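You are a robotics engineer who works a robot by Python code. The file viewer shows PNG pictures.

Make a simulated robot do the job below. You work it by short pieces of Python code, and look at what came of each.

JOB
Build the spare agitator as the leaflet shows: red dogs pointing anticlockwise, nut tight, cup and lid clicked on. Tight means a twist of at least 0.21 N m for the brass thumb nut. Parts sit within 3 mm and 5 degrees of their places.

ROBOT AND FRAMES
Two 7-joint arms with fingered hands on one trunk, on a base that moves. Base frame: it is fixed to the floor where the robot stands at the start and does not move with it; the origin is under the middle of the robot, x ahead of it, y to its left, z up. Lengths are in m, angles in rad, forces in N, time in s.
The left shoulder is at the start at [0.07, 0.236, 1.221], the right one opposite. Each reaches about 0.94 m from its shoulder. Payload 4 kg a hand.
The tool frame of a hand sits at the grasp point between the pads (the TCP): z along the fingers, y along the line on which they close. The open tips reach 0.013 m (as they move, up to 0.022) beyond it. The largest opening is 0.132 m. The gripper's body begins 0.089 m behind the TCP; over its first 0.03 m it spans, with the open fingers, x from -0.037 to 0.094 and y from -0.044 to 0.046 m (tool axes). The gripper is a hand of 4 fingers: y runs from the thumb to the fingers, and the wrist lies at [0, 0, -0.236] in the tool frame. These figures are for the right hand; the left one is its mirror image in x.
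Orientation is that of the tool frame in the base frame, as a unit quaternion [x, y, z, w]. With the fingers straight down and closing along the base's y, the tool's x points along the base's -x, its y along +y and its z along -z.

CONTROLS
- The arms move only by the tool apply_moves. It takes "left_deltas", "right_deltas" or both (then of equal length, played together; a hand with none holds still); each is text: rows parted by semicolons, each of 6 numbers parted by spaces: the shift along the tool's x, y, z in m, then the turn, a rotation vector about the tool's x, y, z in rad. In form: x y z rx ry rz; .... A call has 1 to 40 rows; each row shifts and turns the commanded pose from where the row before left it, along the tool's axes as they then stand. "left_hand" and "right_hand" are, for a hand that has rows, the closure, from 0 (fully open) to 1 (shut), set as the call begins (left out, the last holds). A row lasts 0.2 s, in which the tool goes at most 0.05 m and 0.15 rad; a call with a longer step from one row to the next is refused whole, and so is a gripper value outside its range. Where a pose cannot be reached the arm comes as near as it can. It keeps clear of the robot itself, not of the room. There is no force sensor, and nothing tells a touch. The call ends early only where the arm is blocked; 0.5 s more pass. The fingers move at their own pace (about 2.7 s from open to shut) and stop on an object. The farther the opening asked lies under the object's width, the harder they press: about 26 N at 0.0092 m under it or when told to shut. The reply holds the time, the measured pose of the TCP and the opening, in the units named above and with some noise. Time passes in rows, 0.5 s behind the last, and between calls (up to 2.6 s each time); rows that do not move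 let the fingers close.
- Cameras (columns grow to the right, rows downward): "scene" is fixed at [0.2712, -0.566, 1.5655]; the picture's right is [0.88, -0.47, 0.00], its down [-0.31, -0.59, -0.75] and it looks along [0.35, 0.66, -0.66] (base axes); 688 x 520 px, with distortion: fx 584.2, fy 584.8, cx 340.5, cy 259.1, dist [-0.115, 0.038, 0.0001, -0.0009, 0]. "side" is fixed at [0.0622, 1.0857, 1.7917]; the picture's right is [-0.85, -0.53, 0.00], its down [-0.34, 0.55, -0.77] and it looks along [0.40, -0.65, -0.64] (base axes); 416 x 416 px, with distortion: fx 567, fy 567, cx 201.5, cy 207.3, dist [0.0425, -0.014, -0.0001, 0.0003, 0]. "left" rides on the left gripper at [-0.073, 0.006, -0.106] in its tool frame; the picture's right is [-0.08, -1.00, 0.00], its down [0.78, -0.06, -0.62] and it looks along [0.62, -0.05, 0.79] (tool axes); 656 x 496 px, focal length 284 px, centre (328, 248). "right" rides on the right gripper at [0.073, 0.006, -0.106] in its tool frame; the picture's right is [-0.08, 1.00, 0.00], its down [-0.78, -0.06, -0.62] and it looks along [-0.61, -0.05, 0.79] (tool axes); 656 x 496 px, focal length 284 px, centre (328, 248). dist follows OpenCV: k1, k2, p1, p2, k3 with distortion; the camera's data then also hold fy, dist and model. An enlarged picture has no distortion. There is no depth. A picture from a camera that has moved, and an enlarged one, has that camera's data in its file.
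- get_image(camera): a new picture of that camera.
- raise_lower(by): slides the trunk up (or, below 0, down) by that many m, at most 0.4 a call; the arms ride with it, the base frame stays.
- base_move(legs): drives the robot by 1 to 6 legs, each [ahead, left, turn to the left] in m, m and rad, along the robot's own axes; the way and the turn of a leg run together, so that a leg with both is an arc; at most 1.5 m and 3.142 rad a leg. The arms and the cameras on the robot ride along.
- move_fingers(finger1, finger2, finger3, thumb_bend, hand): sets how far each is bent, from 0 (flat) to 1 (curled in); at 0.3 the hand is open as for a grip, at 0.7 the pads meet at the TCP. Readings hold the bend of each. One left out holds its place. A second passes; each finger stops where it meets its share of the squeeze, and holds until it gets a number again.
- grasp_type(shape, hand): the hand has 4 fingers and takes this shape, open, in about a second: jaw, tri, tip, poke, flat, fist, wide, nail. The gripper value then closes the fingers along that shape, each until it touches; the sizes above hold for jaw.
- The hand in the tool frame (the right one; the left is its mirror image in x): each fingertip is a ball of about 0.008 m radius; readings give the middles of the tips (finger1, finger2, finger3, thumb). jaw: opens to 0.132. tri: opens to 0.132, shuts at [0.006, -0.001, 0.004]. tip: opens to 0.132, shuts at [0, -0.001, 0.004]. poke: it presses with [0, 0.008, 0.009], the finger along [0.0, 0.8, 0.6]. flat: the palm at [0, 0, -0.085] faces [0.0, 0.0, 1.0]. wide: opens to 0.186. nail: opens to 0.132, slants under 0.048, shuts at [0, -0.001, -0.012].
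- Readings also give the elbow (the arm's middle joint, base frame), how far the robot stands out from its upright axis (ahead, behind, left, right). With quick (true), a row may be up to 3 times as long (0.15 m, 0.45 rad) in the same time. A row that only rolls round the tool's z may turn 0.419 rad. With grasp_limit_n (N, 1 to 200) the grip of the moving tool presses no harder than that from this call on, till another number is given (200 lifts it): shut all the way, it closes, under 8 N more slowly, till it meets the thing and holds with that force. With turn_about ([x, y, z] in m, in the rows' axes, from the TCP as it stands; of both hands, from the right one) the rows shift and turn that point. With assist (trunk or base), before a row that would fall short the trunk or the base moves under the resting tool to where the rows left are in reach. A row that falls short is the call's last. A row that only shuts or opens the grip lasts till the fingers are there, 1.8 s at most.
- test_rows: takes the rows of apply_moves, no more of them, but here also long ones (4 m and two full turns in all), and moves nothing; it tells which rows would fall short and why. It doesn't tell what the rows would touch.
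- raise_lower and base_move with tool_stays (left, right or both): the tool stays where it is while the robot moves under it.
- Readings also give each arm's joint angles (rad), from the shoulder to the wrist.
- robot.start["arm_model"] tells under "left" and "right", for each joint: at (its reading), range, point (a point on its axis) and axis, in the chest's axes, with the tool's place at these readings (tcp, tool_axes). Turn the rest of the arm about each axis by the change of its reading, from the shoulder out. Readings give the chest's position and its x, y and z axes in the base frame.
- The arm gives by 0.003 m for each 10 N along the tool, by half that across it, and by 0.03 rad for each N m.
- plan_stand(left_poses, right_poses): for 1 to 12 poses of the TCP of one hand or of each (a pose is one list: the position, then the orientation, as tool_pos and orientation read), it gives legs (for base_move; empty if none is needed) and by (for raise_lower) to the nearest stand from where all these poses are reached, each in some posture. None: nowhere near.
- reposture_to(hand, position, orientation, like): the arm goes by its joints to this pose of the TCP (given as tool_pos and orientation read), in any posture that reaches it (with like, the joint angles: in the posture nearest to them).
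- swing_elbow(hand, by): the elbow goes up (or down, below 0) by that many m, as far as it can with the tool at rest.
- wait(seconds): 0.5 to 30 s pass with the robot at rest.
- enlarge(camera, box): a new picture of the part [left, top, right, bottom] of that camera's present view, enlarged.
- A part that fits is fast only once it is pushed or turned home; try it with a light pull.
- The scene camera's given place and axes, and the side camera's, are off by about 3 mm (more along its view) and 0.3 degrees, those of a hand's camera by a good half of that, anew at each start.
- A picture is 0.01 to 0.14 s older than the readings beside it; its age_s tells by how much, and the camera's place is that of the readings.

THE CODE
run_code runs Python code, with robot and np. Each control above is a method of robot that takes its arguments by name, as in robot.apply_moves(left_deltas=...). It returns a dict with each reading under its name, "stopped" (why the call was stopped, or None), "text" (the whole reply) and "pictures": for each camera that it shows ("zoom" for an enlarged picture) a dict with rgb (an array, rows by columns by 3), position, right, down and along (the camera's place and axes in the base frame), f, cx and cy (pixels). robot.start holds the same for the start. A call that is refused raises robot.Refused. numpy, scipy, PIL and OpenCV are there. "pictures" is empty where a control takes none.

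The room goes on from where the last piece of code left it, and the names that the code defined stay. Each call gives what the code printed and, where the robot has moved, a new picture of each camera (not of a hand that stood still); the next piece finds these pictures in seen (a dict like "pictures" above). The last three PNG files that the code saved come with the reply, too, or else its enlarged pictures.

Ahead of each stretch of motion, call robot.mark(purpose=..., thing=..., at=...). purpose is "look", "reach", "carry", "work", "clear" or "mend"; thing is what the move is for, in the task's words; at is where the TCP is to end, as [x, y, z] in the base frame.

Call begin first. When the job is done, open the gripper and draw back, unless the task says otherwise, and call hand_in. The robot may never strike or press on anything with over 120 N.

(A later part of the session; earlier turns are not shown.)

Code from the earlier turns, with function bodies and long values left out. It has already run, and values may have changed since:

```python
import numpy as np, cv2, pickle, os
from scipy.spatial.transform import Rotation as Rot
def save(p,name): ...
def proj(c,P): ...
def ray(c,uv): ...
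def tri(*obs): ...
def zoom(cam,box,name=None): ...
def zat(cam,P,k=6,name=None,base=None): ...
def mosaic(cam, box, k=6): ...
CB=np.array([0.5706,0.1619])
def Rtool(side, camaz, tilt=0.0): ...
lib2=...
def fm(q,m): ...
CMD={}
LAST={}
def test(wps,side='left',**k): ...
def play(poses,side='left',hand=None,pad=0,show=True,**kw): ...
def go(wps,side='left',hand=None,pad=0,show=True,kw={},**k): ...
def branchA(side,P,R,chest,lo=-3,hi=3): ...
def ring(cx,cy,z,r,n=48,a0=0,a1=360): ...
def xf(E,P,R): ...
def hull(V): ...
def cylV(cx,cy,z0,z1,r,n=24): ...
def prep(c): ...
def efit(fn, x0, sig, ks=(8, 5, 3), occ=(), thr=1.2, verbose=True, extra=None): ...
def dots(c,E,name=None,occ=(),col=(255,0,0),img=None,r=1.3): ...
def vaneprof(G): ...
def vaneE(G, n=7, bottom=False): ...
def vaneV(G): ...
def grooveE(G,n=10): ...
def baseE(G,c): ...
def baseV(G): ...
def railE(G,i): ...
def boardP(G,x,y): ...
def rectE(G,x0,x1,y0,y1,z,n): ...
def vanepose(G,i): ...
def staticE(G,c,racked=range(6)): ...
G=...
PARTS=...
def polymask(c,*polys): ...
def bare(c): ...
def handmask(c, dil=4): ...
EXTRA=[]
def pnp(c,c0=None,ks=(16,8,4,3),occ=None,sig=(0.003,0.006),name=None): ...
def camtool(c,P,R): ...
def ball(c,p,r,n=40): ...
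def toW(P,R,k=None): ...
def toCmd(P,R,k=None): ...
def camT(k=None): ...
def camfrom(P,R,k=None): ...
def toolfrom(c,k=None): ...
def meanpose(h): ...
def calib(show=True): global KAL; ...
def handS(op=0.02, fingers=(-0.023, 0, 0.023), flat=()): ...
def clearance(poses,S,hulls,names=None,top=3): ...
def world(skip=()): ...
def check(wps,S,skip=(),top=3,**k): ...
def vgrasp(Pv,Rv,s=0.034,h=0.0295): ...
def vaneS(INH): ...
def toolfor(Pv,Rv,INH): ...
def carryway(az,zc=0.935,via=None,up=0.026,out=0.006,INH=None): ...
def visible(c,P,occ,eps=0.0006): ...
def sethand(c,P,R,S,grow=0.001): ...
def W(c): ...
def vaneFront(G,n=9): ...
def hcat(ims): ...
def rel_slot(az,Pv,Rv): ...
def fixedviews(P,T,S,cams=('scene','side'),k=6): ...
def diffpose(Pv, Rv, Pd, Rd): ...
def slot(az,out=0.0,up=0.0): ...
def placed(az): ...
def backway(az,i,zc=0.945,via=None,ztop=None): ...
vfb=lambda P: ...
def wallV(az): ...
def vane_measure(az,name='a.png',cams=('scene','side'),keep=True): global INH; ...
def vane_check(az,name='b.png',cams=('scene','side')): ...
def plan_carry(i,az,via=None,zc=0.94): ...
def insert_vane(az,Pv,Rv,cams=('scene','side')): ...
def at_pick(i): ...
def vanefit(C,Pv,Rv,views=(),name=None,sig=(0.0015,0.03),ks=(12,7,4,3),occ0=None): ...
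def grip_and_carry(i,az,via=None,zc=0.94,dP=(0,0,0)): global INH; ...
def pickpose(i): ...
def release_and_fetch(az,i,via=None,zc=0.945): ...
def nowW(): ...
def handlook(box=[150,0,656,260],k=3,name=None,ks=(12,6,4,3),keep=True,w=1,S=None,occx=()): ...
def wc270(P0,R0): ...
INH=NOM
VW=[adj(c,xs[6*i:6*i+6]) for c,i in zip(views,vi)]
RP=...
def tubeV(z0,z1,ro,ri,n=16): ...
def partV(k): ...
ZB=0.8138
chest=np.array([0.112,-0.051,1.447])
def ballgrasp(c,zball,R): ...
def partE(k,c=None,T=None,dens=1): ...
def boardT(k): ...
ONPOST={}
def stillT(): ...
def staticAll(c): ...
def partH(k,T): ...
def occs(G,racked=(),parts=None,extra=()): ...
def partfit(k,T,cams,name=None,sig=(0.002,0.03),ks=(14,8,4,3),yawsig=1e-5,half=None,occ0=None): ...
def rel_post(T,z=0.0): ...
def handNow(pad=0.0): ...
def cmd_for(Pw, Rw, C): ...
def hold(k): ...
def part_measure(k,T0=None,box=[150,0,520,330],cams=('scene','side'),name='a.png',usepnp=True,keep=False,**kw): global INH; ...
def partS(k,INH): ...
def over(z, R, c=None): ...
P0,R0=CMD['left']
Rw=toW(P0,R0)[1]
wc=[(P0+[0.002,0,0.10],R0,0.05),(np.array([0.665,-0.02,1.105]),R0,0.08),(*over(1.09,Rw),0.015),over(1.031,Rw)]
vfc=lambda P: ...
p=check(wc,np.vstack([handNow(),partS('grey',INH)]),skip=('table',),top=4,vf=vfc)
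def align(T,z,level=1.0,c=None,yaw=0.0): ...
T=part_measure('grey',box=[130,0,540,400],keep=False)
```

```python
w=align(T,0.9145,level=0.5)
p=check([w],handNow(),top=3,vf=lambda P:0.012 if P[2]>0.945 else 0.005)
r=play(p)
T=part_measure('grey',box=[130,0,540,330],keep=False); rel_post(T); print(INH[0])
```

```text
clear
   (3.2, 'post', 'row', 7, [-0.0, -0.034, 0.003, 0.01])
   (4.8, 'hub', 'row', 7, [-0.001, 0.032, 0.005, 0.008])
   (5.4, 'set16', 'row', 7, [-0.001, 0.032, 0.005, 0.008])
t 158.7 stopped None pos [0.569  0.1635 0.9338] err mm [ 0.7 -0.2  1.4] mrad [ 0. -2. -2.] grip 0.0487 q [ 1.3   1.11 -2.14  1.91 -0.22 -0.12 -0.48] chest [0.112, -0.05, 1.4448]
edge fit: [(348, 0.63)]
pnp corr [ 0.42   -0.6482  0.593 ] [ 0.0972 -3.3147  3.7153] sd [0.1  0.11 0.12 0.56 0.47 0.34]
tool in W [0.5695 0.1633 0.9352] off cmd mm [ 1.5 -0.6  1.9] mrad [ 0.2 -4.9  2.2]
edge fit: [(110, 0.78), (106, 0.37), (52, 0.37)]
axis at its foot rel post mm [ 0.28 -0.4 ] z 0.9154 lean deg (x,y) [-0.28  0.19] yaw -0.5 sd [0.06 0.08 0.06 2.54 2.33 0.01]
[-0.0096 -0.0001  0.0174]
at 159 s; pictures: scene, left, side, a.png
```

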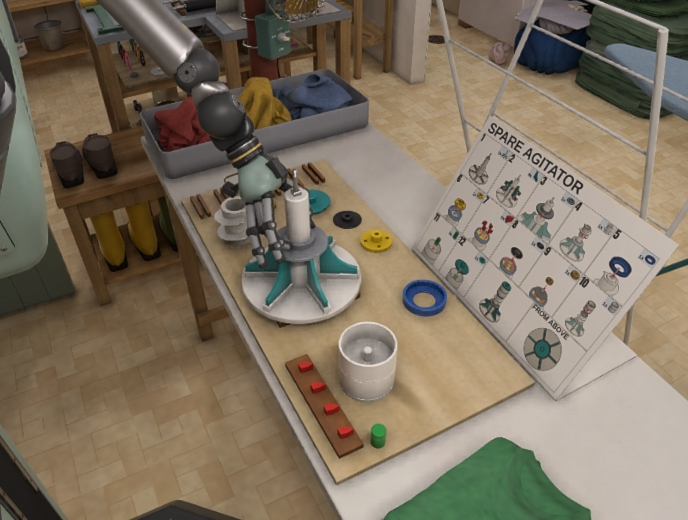

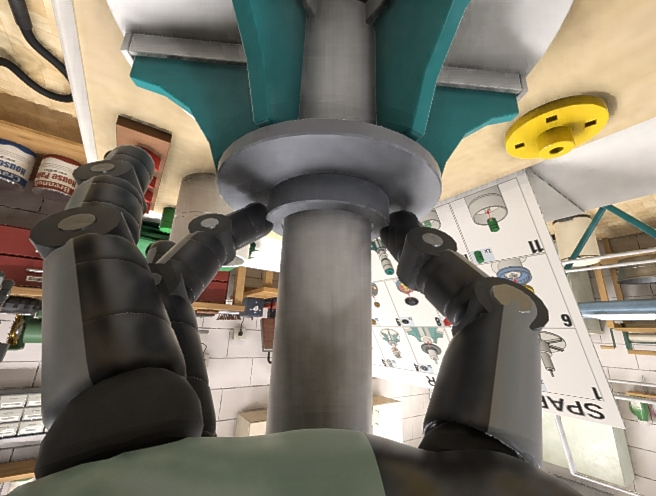

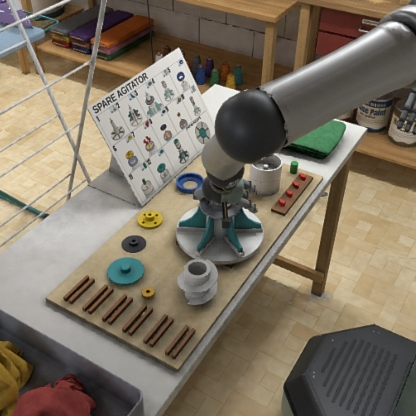

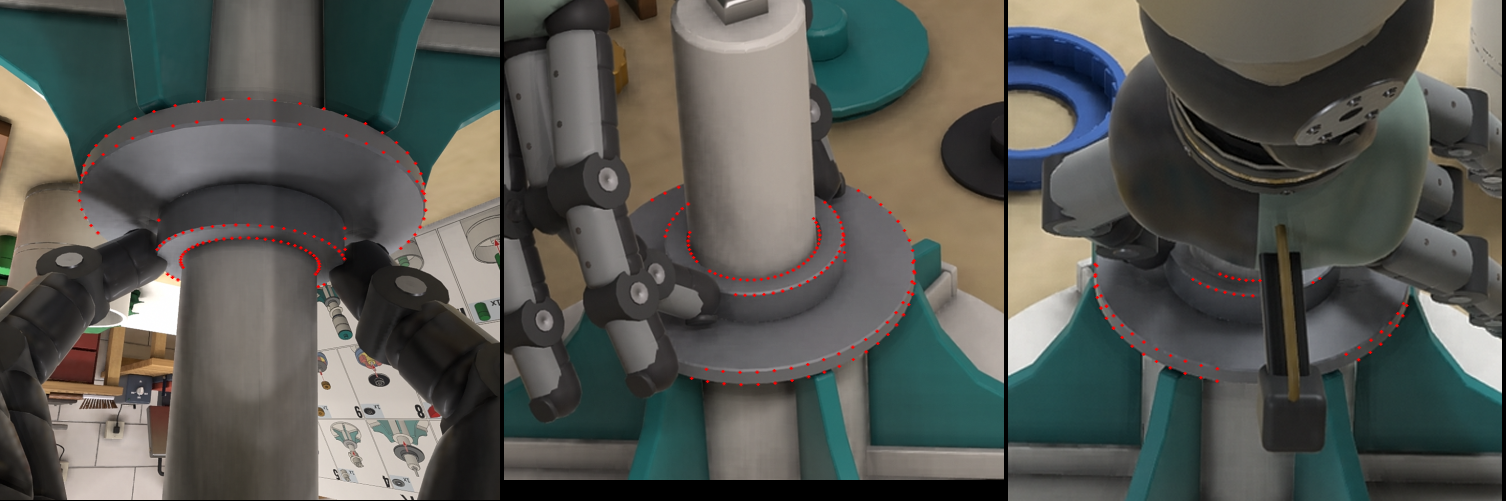

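```python
ONPOST['grey']=(np.array([G['cx'],G['cy'],0.9154]),np.eye(3))
def oncyl(c,uv,cen,r,far=False):
    d=ray(c,uv)[0]; o=np.asarray(c['position']); q=o[:2]-cen; a=d[:2]@d[:2]; b_=q@d[:2]; D=b_*b_-a*(q@q-r*r)
    t=(-b_+(1 if far else -1)*np.sqrt(max(D,0)))/a; P=o+t*d; return np.degrees(np.arctan2(P[1]-cen[1],P[0]-cen[0])).round(0)%360,round(P[2]-ZB,4)
ca=np.array(RP['auger']['c'])
print('flight root',[oncyl(VW[1],u,ca,0.0286) for u in ((388,405),(330,419),(275,408),(430,470),(370,508),(300,505))])
print('flight rim',[oncyl(VW[1],u,ca,0.043) for u in ((404,437),(330,457),(250,444),(450,505),(340,550))], tri((VW[1],(404,437)),(VW[5],(591,289))))
print('side root',[oncyl(VW[3],u,ca,0.0286) for u in ((265,830),(200,873),(130,853))])
Ra=Rtool('left',100,10); Pa=ballgrasp(ca,ZB+0.082-0.0075,Ra)
P0,R0=CMD['left']
wa=[(P0+[-0.027,0.045,0.03],R0,0.03),(np.array([0.525,0.30,0.975]),Rtool('left',108,20),0.04),toCmd(Pa+[0,0,0.04],Ra)+(0.02,),toCmd(Pa,Ra)]
EXTRA.extend([xf(cylV(0,0,0,0.006,0.05),*ONPOST['grey']),xf(cylV(0,0,0,0.018,0.028),*ONPOST['grey'])])
PARTS['aug2']=(*ca,0.82,0.875,0.044)
p=check(wa,handS(0.078,fingers=(0,),flat=(-0.023,0.023)),top=5); r=test(wa)
save(np.zeros((8,8,3)),'a.png')
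```

```text
flight root [(np.float64(276.0), np.float64(0.0708)), (np.float64(238.0), np.float64(0.069)), (np.float64(192.0), np.float64(0.0658)), (np.float64(302.0), np.float64(0.0367)), (np.float64(255.0), np.float64(0.0317)), (np.float64(203.0), np.float64(0.0284))]
flight rim [(np.float64(274.0), np.float64(0.0678)), (np.float64(241.0), np.float64(0.0648)), (np.float64(201.0), np.float64(0.0618)), (np.float64(292.0), np.float64(0.0329)), (np.float64(239.0), np.float64(0.0262))] (array([0.5213, 0.3061, 0.8829]), array([0., 0.]))
side root [(np.float64(186.0), np.float64(0.0626)), (np.float64(126.0), np.float64(0.0575)), (np.float64(67.0), np.float64(0.0551))]
clear
   (2.9, 'set24', 'row', 0, [0.0, -0.048, 0.004, 0.01])
   (4.5, 'aug2', 'row', 31, [0.0, -0.048, 0.004, 0.01])
   (8.9, 'hub', 'row', 0, [0.0, -0.048, 0.004, 0.01])
   (9.3, 'auger', 'row', 30, [0.0, 0.046, 0.005, 0.008])
   (9.5, 'set0', 'row', 0, [0.0, -0.048, 0.004, 0.01])
9 rows; every row is in reach
left fingertips at the last pose, as now bent (base frame): [[0.438, 0.358, 0.887], [0.488, 0.344, 0.889], [0.447, 0.314, 0.895], [0.553, 0.356, 0.891]]
at 159 s; pictures: scene, side, a.png
```

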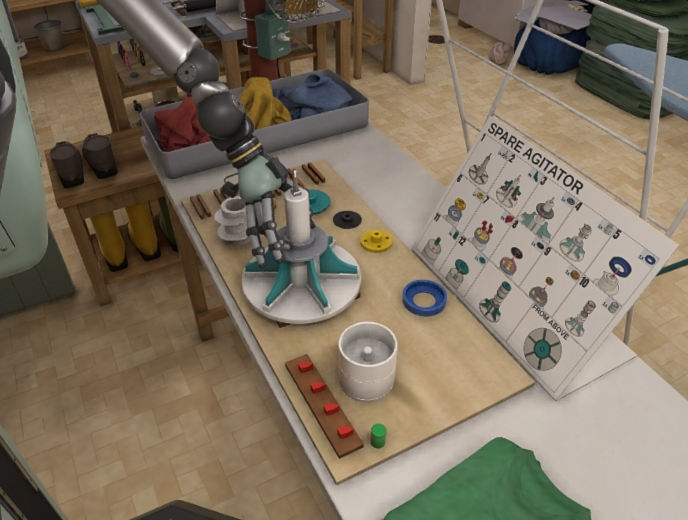

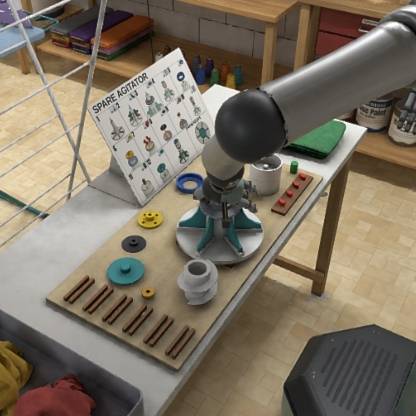

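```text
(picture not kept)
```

```python
Ra=Rtool('left',88,10); Pa=ballgrasp(ca,ZB+0.082-0.0065,Ra)+0.001*Ra[:,1]
P0,R0=CMD['left']
robot.mark(purpose='clear',thing='grey collar',at=(P0+[-0.027,0.045,0.03]).tolist())
play([(P0+[0,0,0.0012],R0)]*3,hand=0.41,show=False)
wa=[(P0+[-0.027,0.045,0.03],R0,0.03),(np.array([0.525,0.30,0.97]),Rtool('left',102,20),0.04),toCmd(Pa+[0,0,0.04],Ra)+(0.02,),toCmd(Pa,Ra)]
robot.mark(purpose='reach',thing='auger',at=Pa.tolist())
r=go(wa,vf=lambda P:0.035 if P[2]>0.93 else 0.014); print(r['left_fingertips'])
C=handlook([130,0,560,330],S=handNow(),name='a.png'); print('to wanted',((Pa-toolfrom(C)[0])*1000).round(1))
```

```text
t 162.9 stopped None pos [0.5183 0.3502 0.8943] err mm [ 0.2 -1.1  1. ] mrad [3. 2. 1.] grip 0.0775 q [ 1.37  1.17 -2.13  1.68 -0.76  0.01 -1.14] chest [0.1108, -0.0501, 1.445]
[[-0.0226, 0.1017, -0.012], [-0.0004, 0.0473, 0.0051], [0.0235, 0.1, -0.01], [-0.0005, -0.0474, 0.0031]]
edge fit: [(780, 0.75)]
pnp corr [0.0693 0.6378 0.4499] [-1.0872 -1.4574  1.4022] sd [0.08 0.07 0.1  0.41 0.35 0.27]
tool in W [0.5185 0.3512 0.8956] off cmd mm [ 0.5 -0.4  1.4] mrad [1.3 0.  2.2]
to wanted [-0.5  0.4 -1.4]
at 163 s; pictures: scene, left, side, a.png
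```

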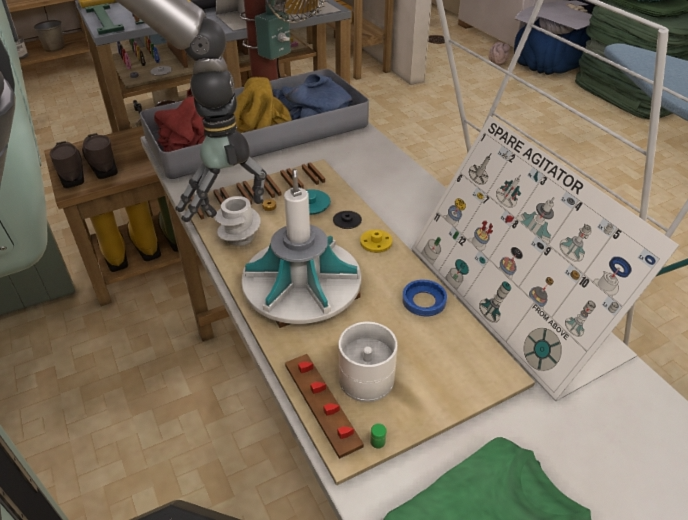

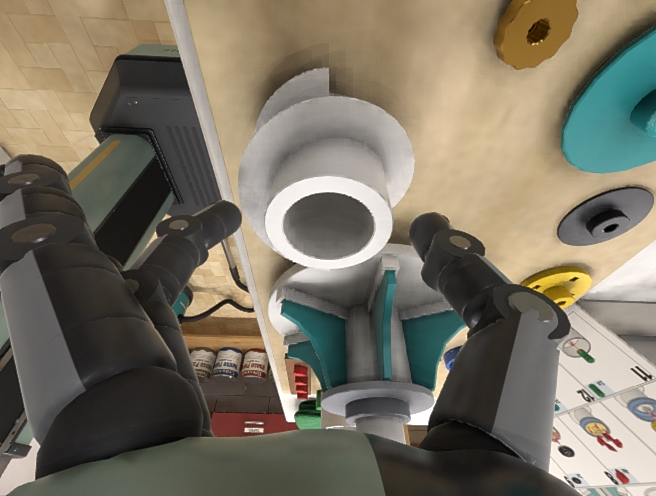

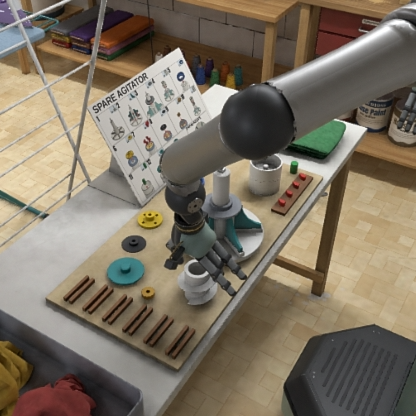

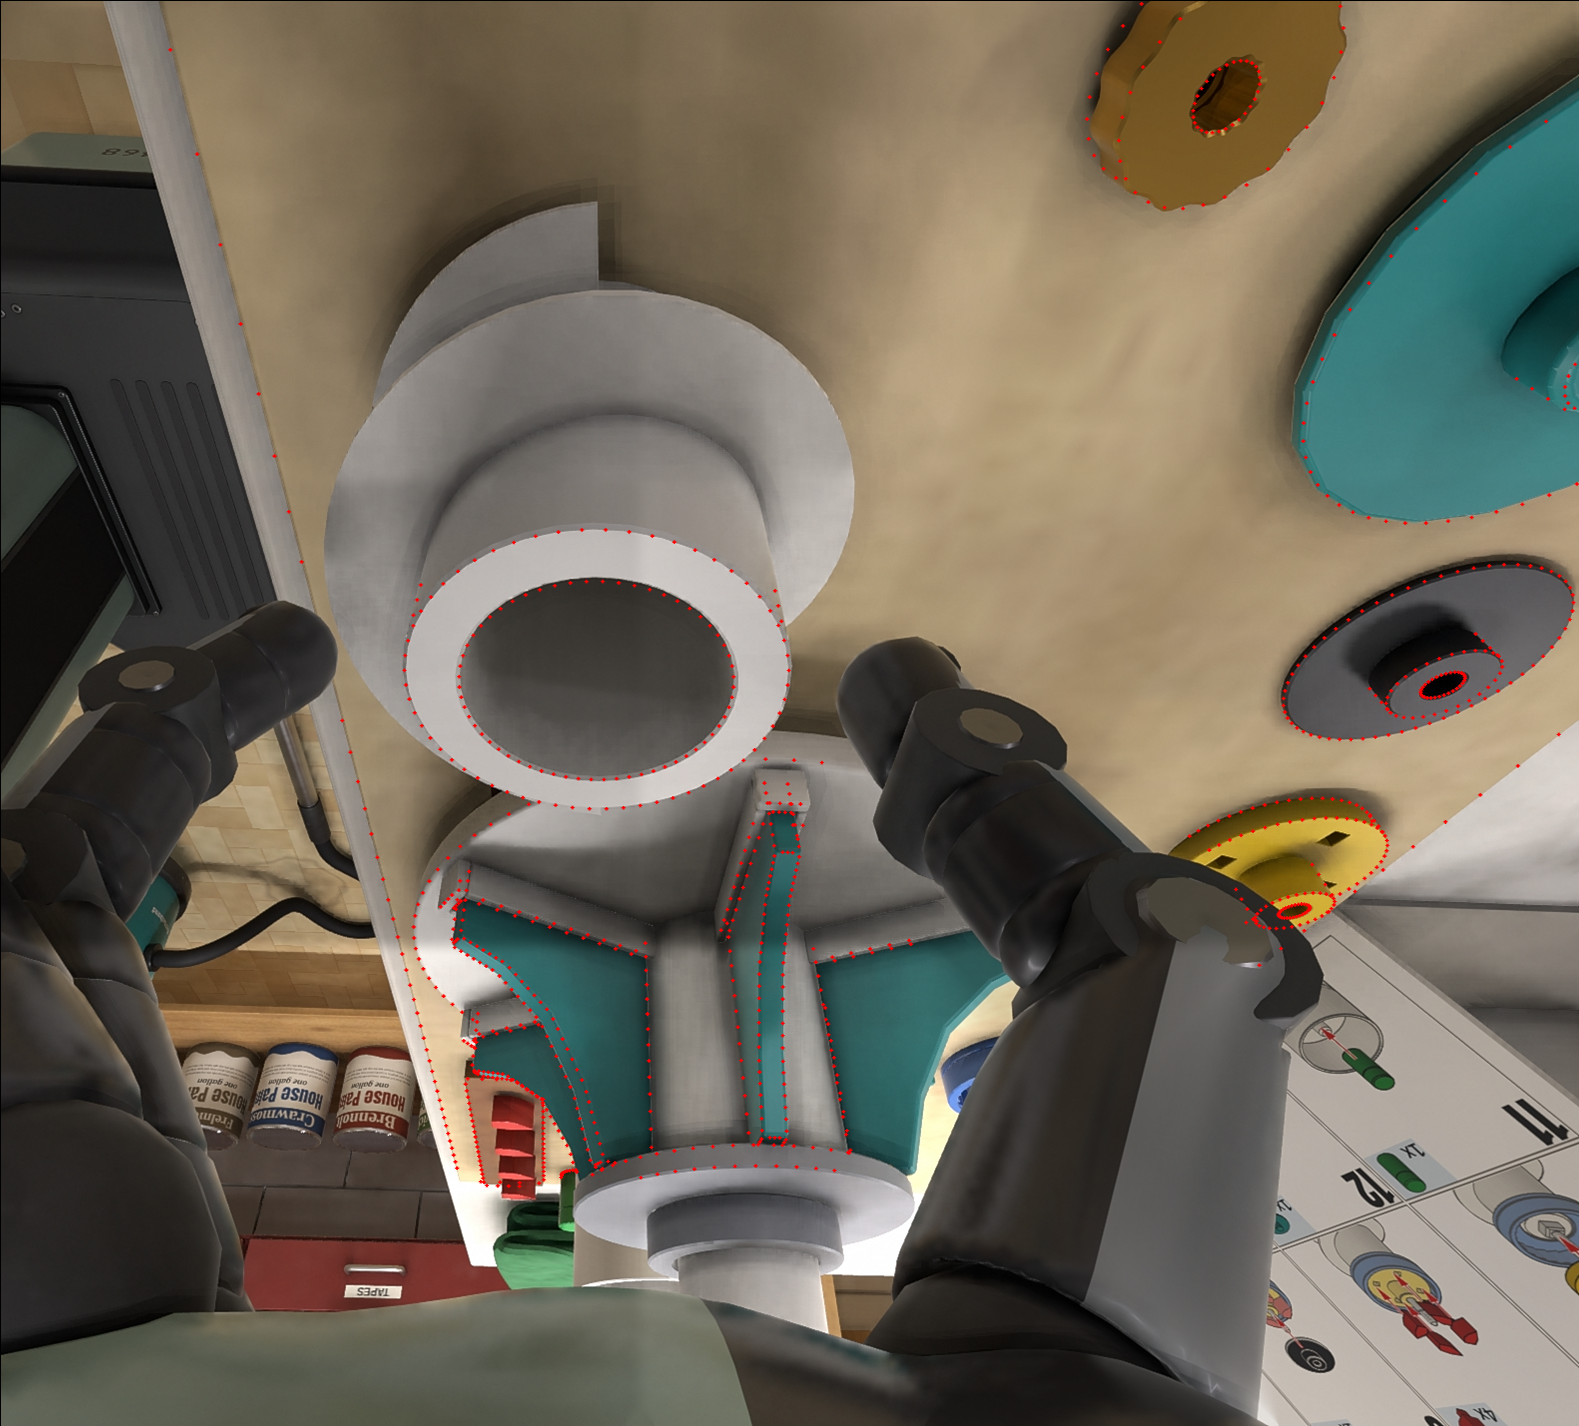

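```python
d=Pa-toolfrom(C)[0]; d-= (d@Ra[:,1])*Ra[:,1]
P,R=CMD['left']; Pt,Rt=toolfrom(C); Pt=Pt+d
r=play([(P+d,R)],hand=1.0,pad=4,grasp_limit_n=15); print(r['left_fingertips'])
T0=boardT('auger'); INH=(Rt.T@(T0[0]-Pt)*[1,0,1],Rt.T@T0[1]); hold('auger')
P0,R0=CMD['left']; Rw=toW(P0,R0)[1]
wc=[(P0+[0,0,0.08],R0,0.05),(np.array([0.545,0.27,1.165]),R0,0.06),(*over(1.085,Rw),0.015),over(1.031,Rw)]
vfc=lambda P:0.015 if P[2]<0.91 else (0.04 if np.hypot(*(P[:2]-CB))>0.03 else 0.018)
p=check(wc,np.vstack([handNow(),partS('auger',INH)]),skip=('table',),top=4,vf=vfc)
assert 0.045<LAST['left_grip_width']<0.058
if 'every row is in reach' in test(wc+[over(0.933,Rw)])['text']:
    robot.mark(purpose='carry',thing='auger onto the post',at=over(0.9335,Rw)[0].tolist())
    r=play(p); T=part_measure('auger',box=[130,0,540,330],keep=True,half=0.075); rel_post(T); print(INH[0])
```

```text
t 164.3 stopped None pos [0.5182 0.351  0.8939] err mm [ 0.  -0.7  2. ] mrad [3. 2. 1.] grip 0.0543 q [ 1.36  1.17 -2.13  1.67 -0.75  0.01 -1.14] chest [0.1109, -0.0502, 1.445]
[[-0.0226, 0.1017, -0.012], [-0.0001, 0.0343, 0.005], [0.0236, 0.1004, -0.0104], [0.0003, -0.0382, 0.0036]]
clear
   (18.1, 'bolt', 'row', 40, [0.027, -0.015, 0.084, 0.002])
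   (21.0, 'post', 'row', 53, [0.03, -0.001, 0.085, 0.002])
   (37.0, 'groove90', 'row', 8, [0.027, -0.015, 0.084, 0.002])
   (40.1, 'set7', 'row', 9, [0.027, -0.015, 0.084, 0.002])
16 rows; every row is in reach
left fingertips at the last pose, as now bent (base frame): [[0.47, 0.19, 1.022], [0.538, 0.162, 1.009], [0.471, 0.144, 1.028], [0.609, 0.16, 1.01]]
t 167.9 stopped None pos [0.5699 0.1598 1.1118] err mm [-0.9 -2.9  1.3] mrad [3. 2. 1.] grip 0.0509 q [ 1.8   0.91 -1.96  2.05 -1.17  0.11 -0.48] chest [0.1119, -0.0522, 1.4501]
edge fit: [(747, 0.47)]
pnp corr [ 1.1828  1.0333 -0.2935] [-0.5822  1.133   1.8853] sd [0.27 0.27 0.23 0.79 0.73 0.41]
tool in W [0.5712 0.1615 1.1122] off cmd mm [ 0.6 -1.3  0.8] mrad [1.8 2.6 2.7]
edge fit: [(108, 1.28), (104, 0.68), (95, 0.78)]
axis at its foot rel post mm [ 1.55 -1.29] z 1.032 lean deg (x,y) [-0.38  0.34] yaw -0.1 sd [0.12 0.11 0.06 2.99 4.23 0.01]
[-0.0129 -0.0012  0.0792]
at 168 s; pictures: scene, left, side, a.png
```

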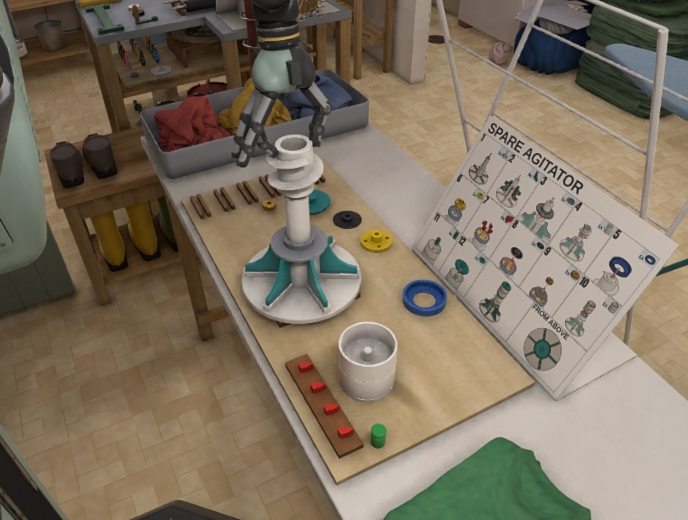

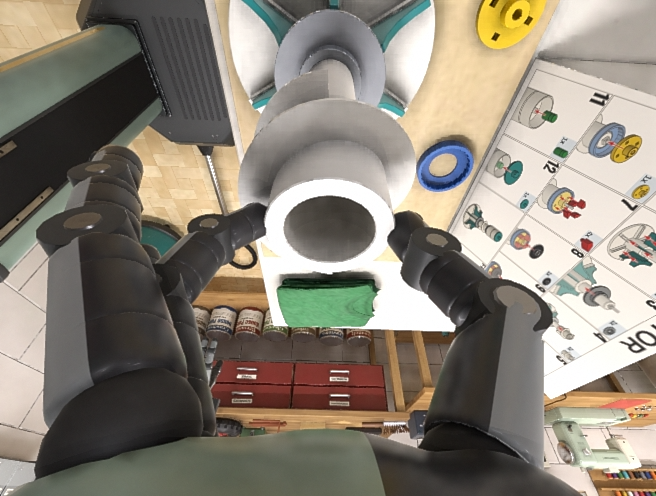

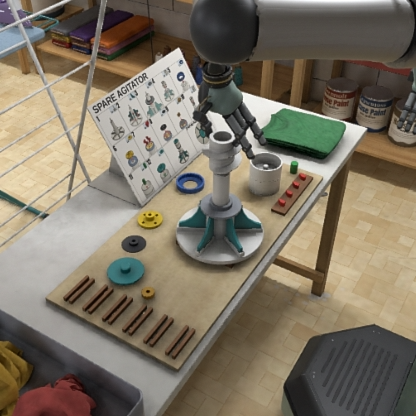

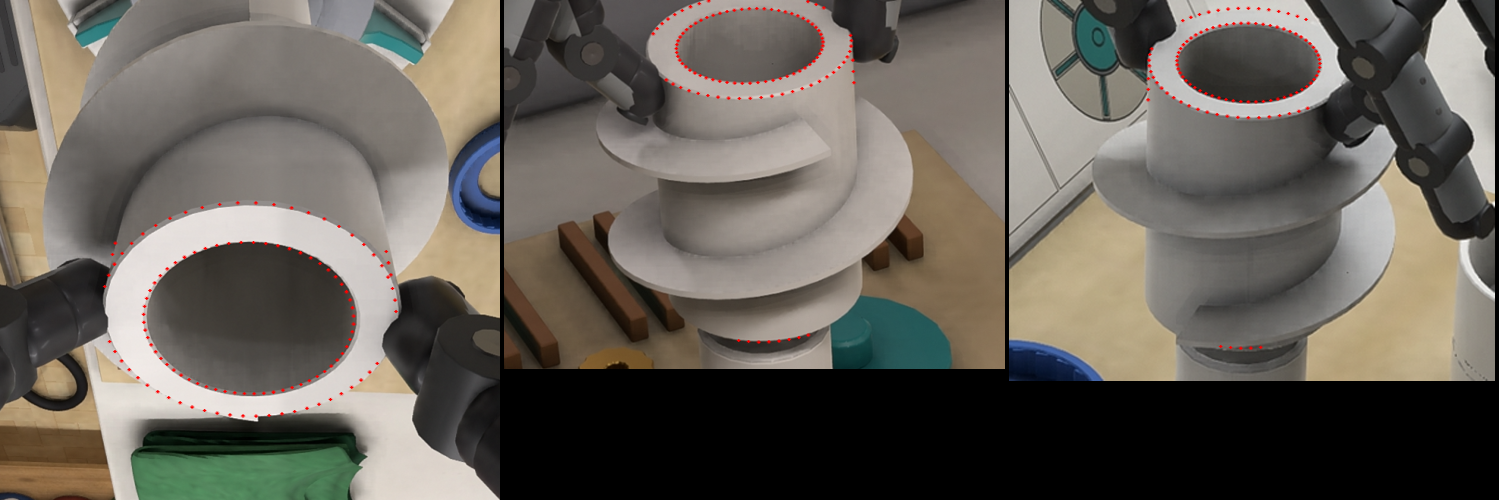

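```python
def partH(k,T):
    V=partV(k); return [hull(xf(v,*T)) for v in V]
def part_measure(k,T0=None,box=[150,0,520,330],cams=('scene','side'),name='a.png',usepnp=True,keep=False,**kw):
    global INH
    Tt=nowW(); S=handNow()
    T0=T0 if T0 is not None else (Tt[0]+Tt[1]@INH[0],Tt[1]@INH[1])
    if usepnp:
        ox=[xf(v*[1.05,1.05,1],*T0) for v in partV(k)]+([xf(cylV(0,0,0.01,0.07,0.045),*T0)] if k=='auger' else [])
        C=handlook(box,S=S,keep=keep,occx=ox); Tt=toolfrom(C)
    else:
        L=mosaic('left',box,k=3); prep(L); C={**L,**camfrom(*Tt)}
    C=dict(C); C['mask']=None; sethand(C,*Tt,S,0.001)
    V=fixedviews(T0[0]+T0[1][:,2]*RP[k]['cyl'][-1][1]*0.45,Tt,S,cams)
    T=partfit(k,T0,[C]+V,name,**kw); INH=(Tt[1].T@(T[0]-Tt[0]),Tt[1].T@T[1]); part_measure.views=[C]+V
    return T
T=part_measure('auger',box=[130,0,540,330],half=0.08,ks=(8,6,4,3)); rel_post(T); print(INH[0])
```

```text
edge fit: [(699, 0.46)]
pnp corr [ 1.2745  1.1457 -0.2744] [-0.8579  1.3789  1.8265] sd [0.29 0.28 0.23 0.82 0.78 0.41]
tool in W [0.5713 0.1616 1.1122] off cmd mm [ 0.6 -1.3  0.8] mrad [1.5 2.9 2.6]
edge fit: [(113, 1.47), (153, 0.58), (134, 0.91)]
axis at its foot rel post mm [ 1.39 -0.65] z 1.0319 lean deg (x,y) [-0.26 -0.07] yaw -0.2 sd [0.06 0.07 0.06 2.03 2.11 0.01]
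[-0.0135 -0.001   0.0792]
at 168 s; pictures: a.png
```

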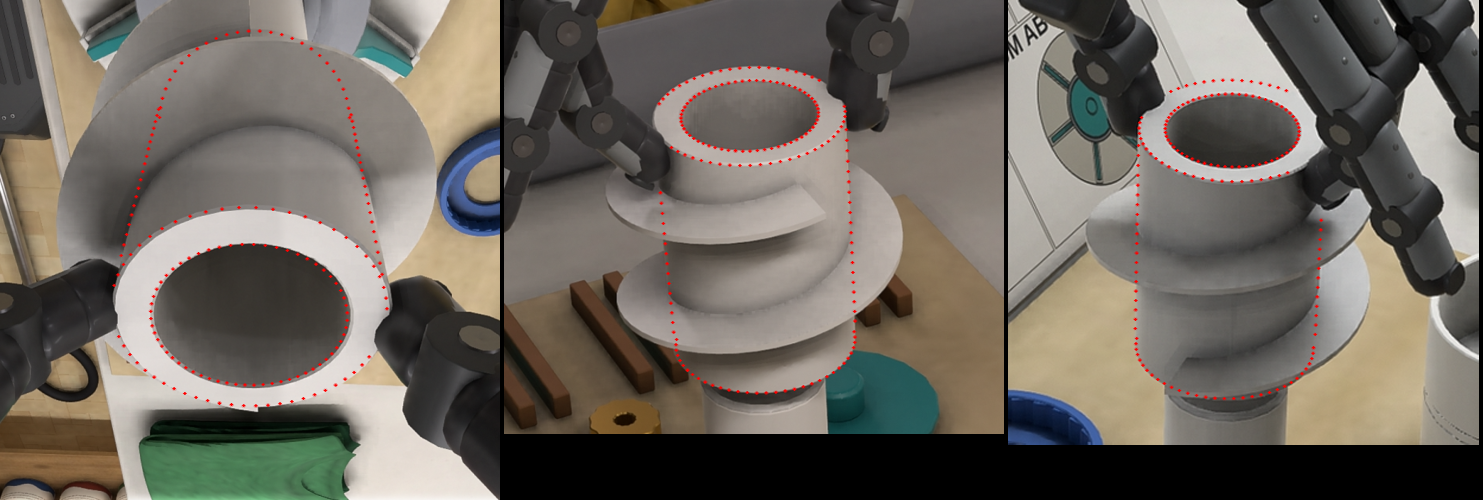

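```python
w1=align(T,1.024); w2=align(T,0.995)
r=go([w1+(0.002,),w2],vf=lambda P:0.004 if P[2]>1.09 else 0.007)
T=part_measure('auger',box=[130,0,540,330],half=0.08,ks=(8,6,4,3)); rel_post(T); print(INH[0])
```

```text
t 170.1 stopped None pos [0.57   0.1626 1.0761] err mm [ 0.3 -0.9  2.4] mrad [ 5. -2.  1.] grip 0.0509 q [ 1.74  0.89 -2.    2.01 -1.1   0.05 -0.51] chest [0.112, -0.0522, 1.4498]
edge fit: [(729, 0.43)]
pnp corr [-0.343 -0.24  -0.681] [-0.2878 -2.8017  2.2375] sd [0.24 0.19 0.2  0.59 0.66 0.35]
tool in W [0.5699 0.1627 1.0758] off cmd mm [ 0.3 -0.9  1.3] mrad [ 2.9 -4.4  3.1]
edge fit: [(132, 1.33), (154, 0.56), (140, 0.58)]
axis at its foot rel post mm [0.73 0.38] z 0.9959 lean deg (x,y) [-0.17 -0.  ] yaw -0.3 sd [0.05 0.07 0.06 1.82 2.07 0.01]
[-0.0134 -0.0015  0.0789]
at 170 s; pictures: scene, left, side, a.png
```

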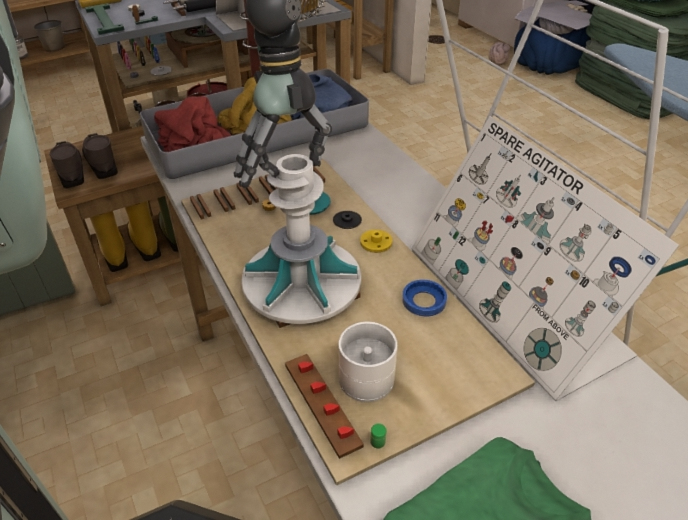

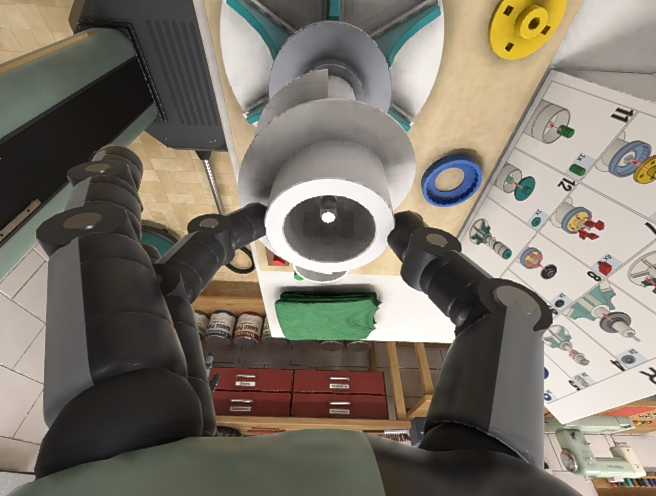

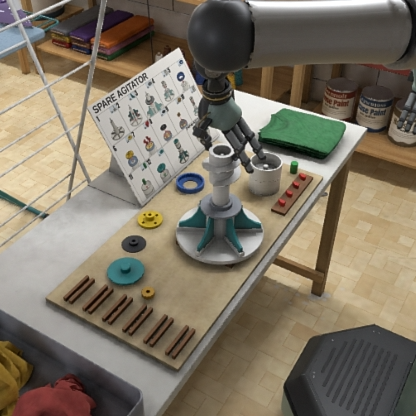

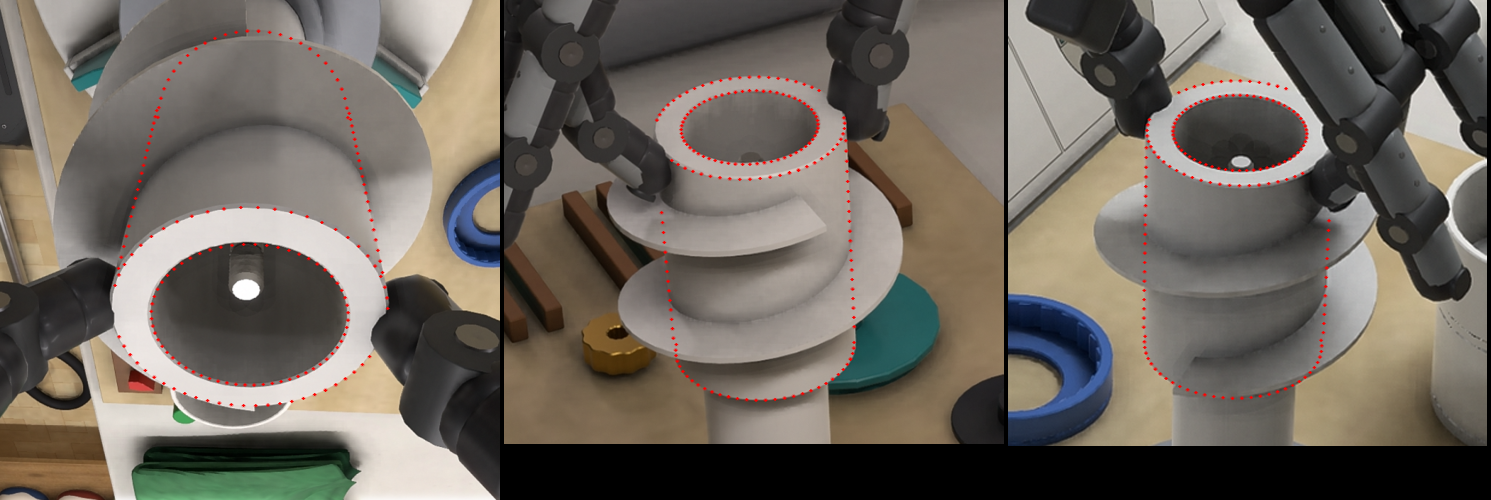

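```python
T2=(T[0]-np.r_[0.5*(T[0][:2]-[G['cx'],G['cy']]),0],T[1])
w=align(T2,0.9322,level=0.5)
r=go([w],vf=lambda P:0.012 if P[2]>1.024 else 0.005)
T=part_measure('auger',box=[130,0,540,330],half=0.08,ks=(8,6,4,3)); rel_post(T); print(INH[0])
```

```text
t 172.1 stopped None pos [0.5694 0.1606 1.013 ] err mm [-0.1 -2.7  3. ] mrad [ 5. -1.  1.] grip 0.0508 q [ 1.61  0.85 -2.04  1.92 -1.   -0.03 -0.58] chest [0.1117, -0.0522, 1.4497]
edge fit: [(706, 0.41)]
pnp corr [ 0.5592  0.5144 -0.0372] [ 0.9687 -2.0174  2.8066] sd [0.09 0.14 0.15 0.55 0.33 0.29]
tool in W [0.5702 0.1619 1.0132] off cmd mm [ 0.9 -1.5  2.3] mrad [ 4.2 -2.7  3.4]
edge fit: [(106, 1.0), (128, 0.6), (118, 0.55)]
axis at its foot rel post mm [0.97 0.29] z 0.9335 lean deg (x,y) [-0.52 -0.05] yaw -0.4 sd [0.06 0.07 0.07 1.73 2.09 0.01]
[-0.0139 -0.0016  0.0784]
at 172 s; pictures: scene, left, side, a.png
```

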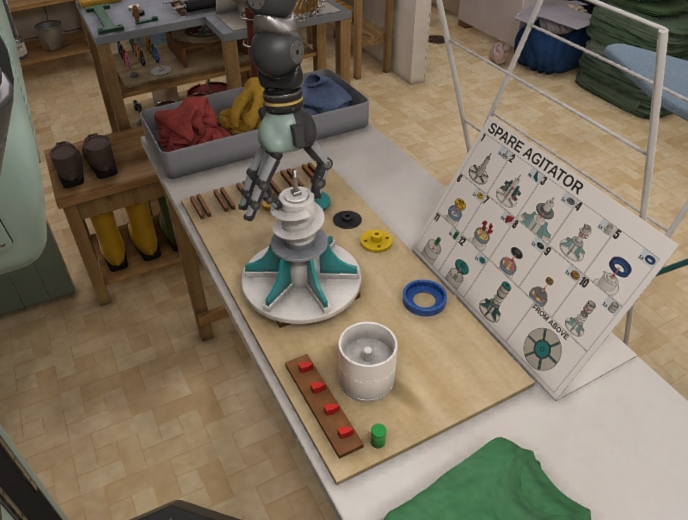

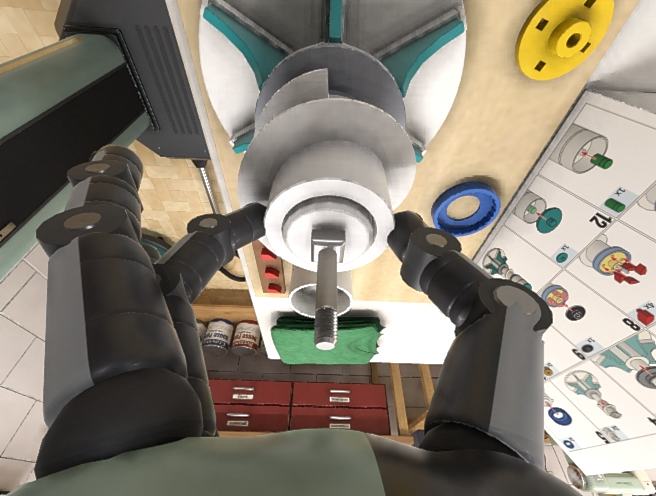

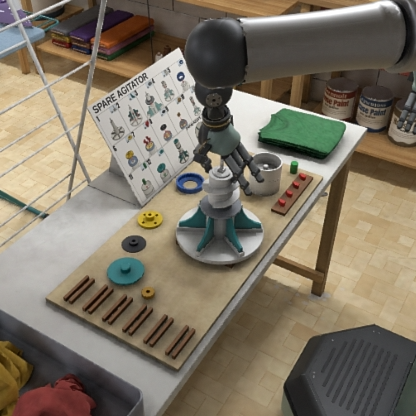

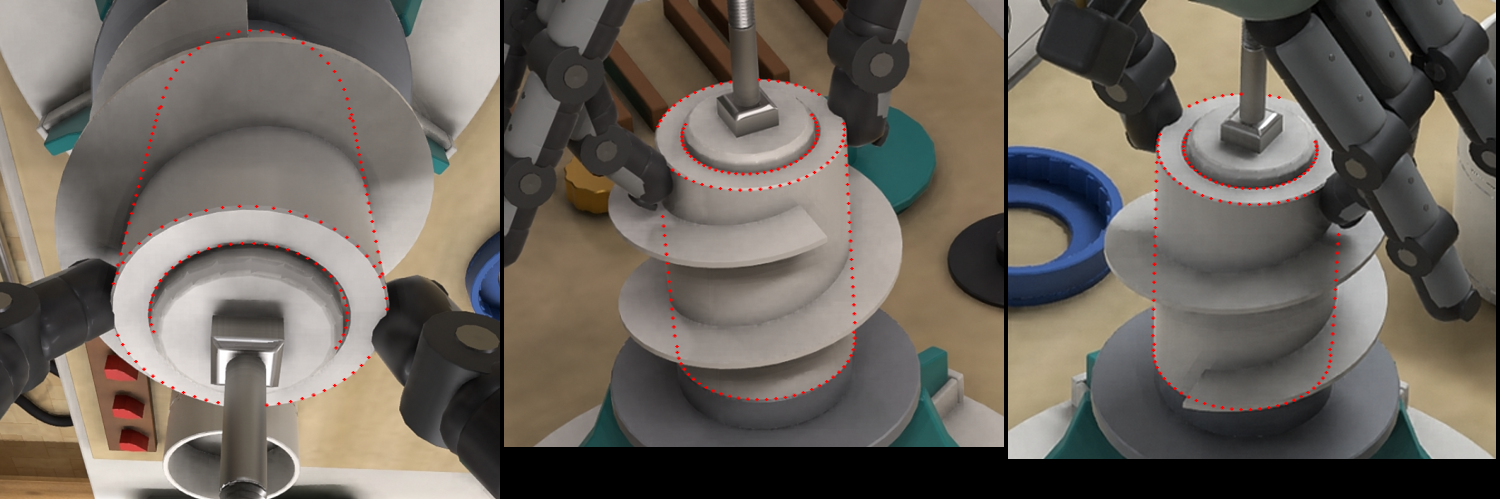

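```python
ONPOST['auger']=(np.array([G['cx'],G['cy'],0.9335]),np.eye(3))
# leaflet plane
LP=[np.array([0.8161,-0.2575,0.806]),np.array([0.9701,0.1554,1.0692]),np.array([0.9708,-0.2547,1.0604])]
def leafrect(c,v0,v1,u0,u1,res=0.00012):
    # u along -y (to the right as seen), v down the slope from the top edge
    top=np.array([0.9705,0.155,1.065]); ev=np.array([0.819,0,0.803])-top*[1,0,1]; ev/=np.linalg.norm(ev); eu=np.array([0,-1.,0])
    U,V=np.meshgrid(np.arange(u0,u1,res),np.arange(v0,v1,res)); P=top+U[...,None]*eu+V[...,None]*ev
    uv=proj(c,P.reshape(-1,3)).reshape(U.shape+(2,)).astype(np.float32)
    return cv2.remap(np.asarray(c['rgb']).astype(np.uint8),uv[...,0],uv[...,1],cv2.INTER_CUBIC)
Z=W(zoom('scene',[425,180,540,267]))
im=leafrect(Z,0.125,0.215,0.005,0.17,0.0001); save(im,'a.png')
Zl=zat('left',(*CB,1.025),k=6,name='b.png')
```

```text
at 172 s; pictures: a.png, b.png
```

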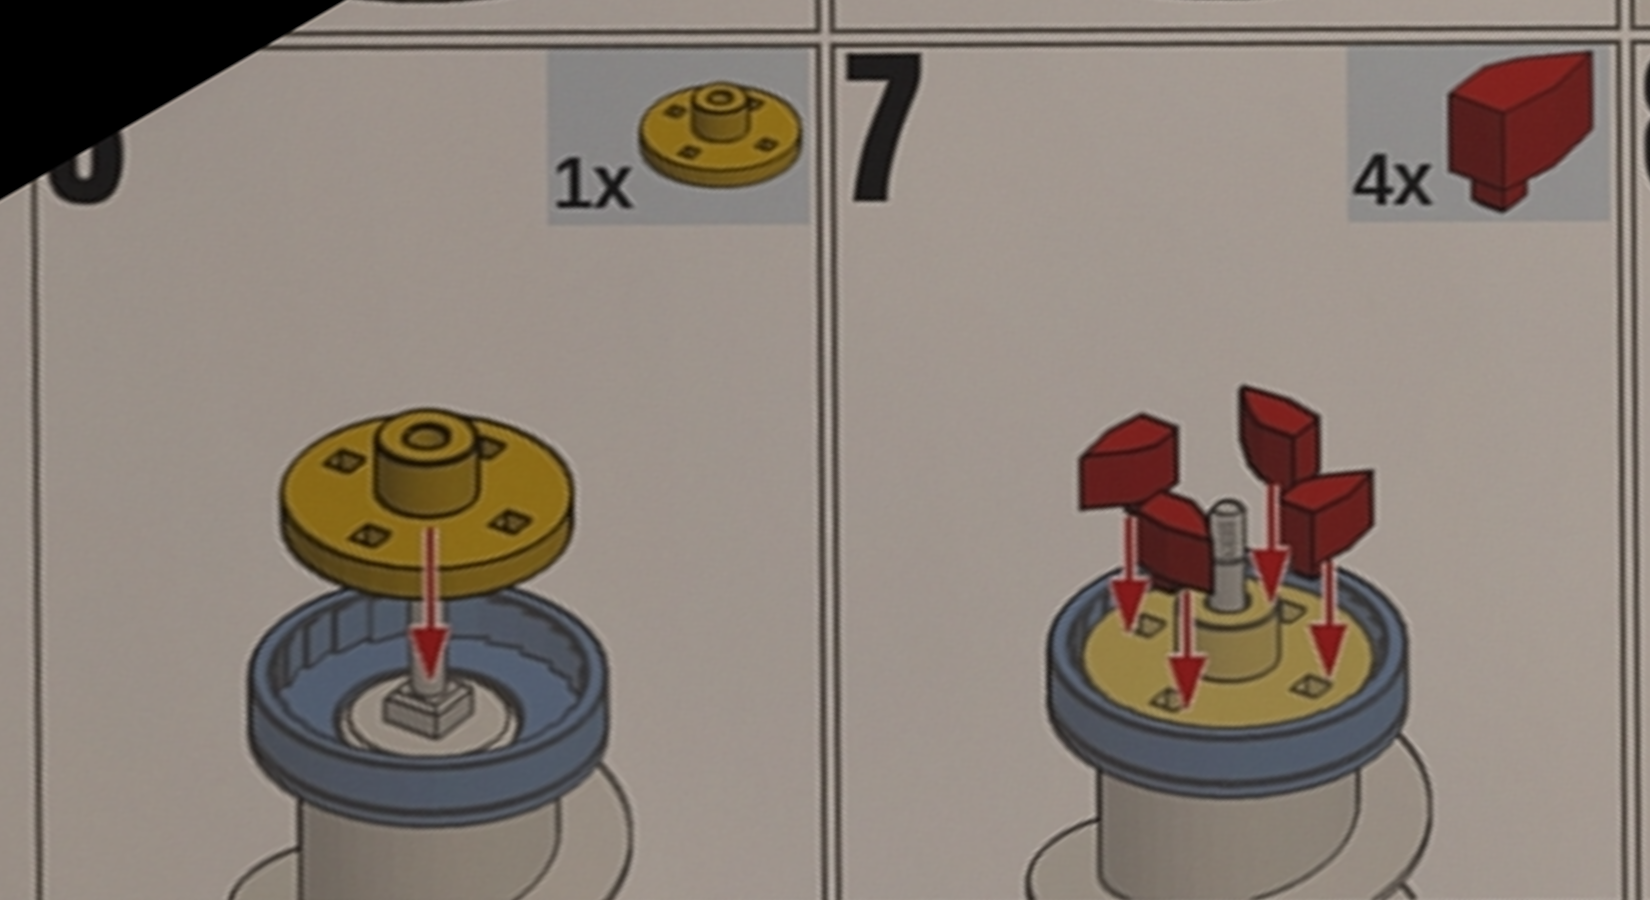

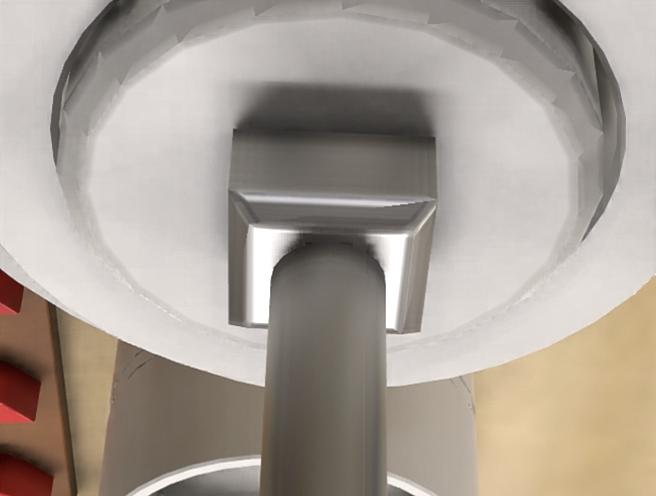

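```python
def addpost(k,extraV=()):
    T=ONPOST[k]
    for z0,z1,r in RP[k]['cyl']: EXTRA.append(xf(cylV(0,0,z0,z1,r),*T))
    for v in extraV: EXTRA.append(xf(v,*T))
addpost('auger',[cylV(0,0,0.008,0.064,0.044)])
cb=np.array(RP['blue']['c'])
for az,tl in ((120,15),(135,18),(150,20)):
    R_=Rtool('left',az,tl); print(az,tl,[fm(*branchA('left',P,R_,chest)) for P in (ballgrasp(cb,0.824,R_),[0.7,0.06,1.08],[*CB,1.10],[*CB,1.03])], branchA('left',ballgrasp(cb,0.824,R_),R_,chest)[0])
Rb=Rtool('left',128,18); Pb=ballgrasp(cb,ZB+0.0108,Rb)+0.0005*Rb[:,1]
P0,R0=CMD['left']
wa=[(P0+[0.004,-0.055,0.04],R0,0.03),(np.array([0.68,0.05,1.03]),Rtool('left',110,14),0.06),toCmd(Pb+[-0.003,0.003,0.05],Rb)+(0.025,),toCmd(Pb,Rb)]
p=check(wa,handS(0.098,fingers=(0,),flat=(-0.023,0.023)),top=5); r=test(wa)
save(np.zeros((8,8,3)),'a.png')
```

```text
Traceback (most recent call last):
  File "code82", line 9, in <module>
    R_=Rtool('left',az,tl); print(az,tl,[fm(*branchA('left',P,R_,chest)) for P in (ballgrasp(cb,0.824,R_),[0.7,0.06,1.08],[*CB,1.10],[*CB,1.03])], branchA('left',ballgrasp(cb,0.824,R_),R_,chest)[0])
                                             ~~~~~~~^^^^^^^^^^^^^^^^^^^
  File "code24", line 3, in branchA
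    q,m=ikscan(side,np.asarray(P),R,np.asarray(chest,float))
        ~~~~~~^^^^^^^^^^^^^^^^^^^^^^^^^^^^^^^^^^^^^^^^^^^^^^
AttributeError: 'tuple' object has no attribute 'T'
at 172 s; pictures: none, as the robot has not moved
```

```python
lib2=lib2.replace('T0','TOOL0_'); exec(lib2)
for az,tl in ((120,15),(135,18),(150,20)):
    R_=Rtool('left',az,tl); print(az,tl,[fm(*branchA('left',P,R_,chest)) for P in (ballgrasp(cb,0.824,R_),[0.7,0.06,1.08],[*CB,1.10],[*CB,1.03])], branchA('left',ballgrasp(cb,0.824,R_),R_,chest)[0])
Rb=Rtool('left',128,18); Pb=ballgrasp(cb,ZB+0.0108,Rb)+0.0005*Rb[:,1]
P0,R0=CMD['left']
wa=[(P0+[0.004,-0.055,0.04],R0,0.03),(np.array([0.68,0.05,1.03]),Rtool('left',110,14),0.06),toCmd(Pb+[-0.003,0.003,0.05],Rb)+(0.025,),toCmd(Pb,Rb)]
p=check(wa,handS(0.098,fingers=(0,),flat=(-0.023,0.023)),top=5); r=test(wa)
save(np.zeros((8,8,3)),'a.png')
```

```text
120 15 ['0.50(-0.5)', '0.52(+0.1)', '0.37(+0.1)', '0.46(-0.0)'] [ 1.0967  0.0976 -1.8168  0.5892 -0.7917  0.0903 -0.5   ]
135 18 ['0.61(-0.4)', '0.54(+0.4)', '0.31(+0.3)', '0.41(+0.2)'] [ 0.99    0.213  -1.5305  0.7699 -0.7817 -0.2081 -0.4   ]
150 20 ['0.66(-0.2)', '0.54(+0.7)', '0.25(+0.6)', '0.36(+0.4)'] [ 0.9192  0.257  -1.4296  0.8903 -0.7304 -0.4021 -0.2   ]
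clear
   (2.8, 'table', 'row', 48, [0.0, -0.058, 0.004, 0.01])
   (4.3, 'set27', 'row', 0, [0.0, -0.058, 0.004, 0.01])
   (7.6, 'blue', 'row', 48, [0.0, -0.059, -0.017, 0.011])
   (16.6, 'leaflet', 'row', 48, [0.0, -0.058, 0.004, 0.01])
   (18.0, 'set26', 'row', 0, [0.0, -0.059, -0.024, 0.012])
12 rows; every row is in reach
left fingertips at the last pose, as now bent (base frame): [[0.669, -0.014, 0.82], [0.724, -0.001, 0.825], [0.693, -0.051, 0.836], [0.777, 0.042, 0.827]]
at 172 s; pictures: scene, side, a.png
```

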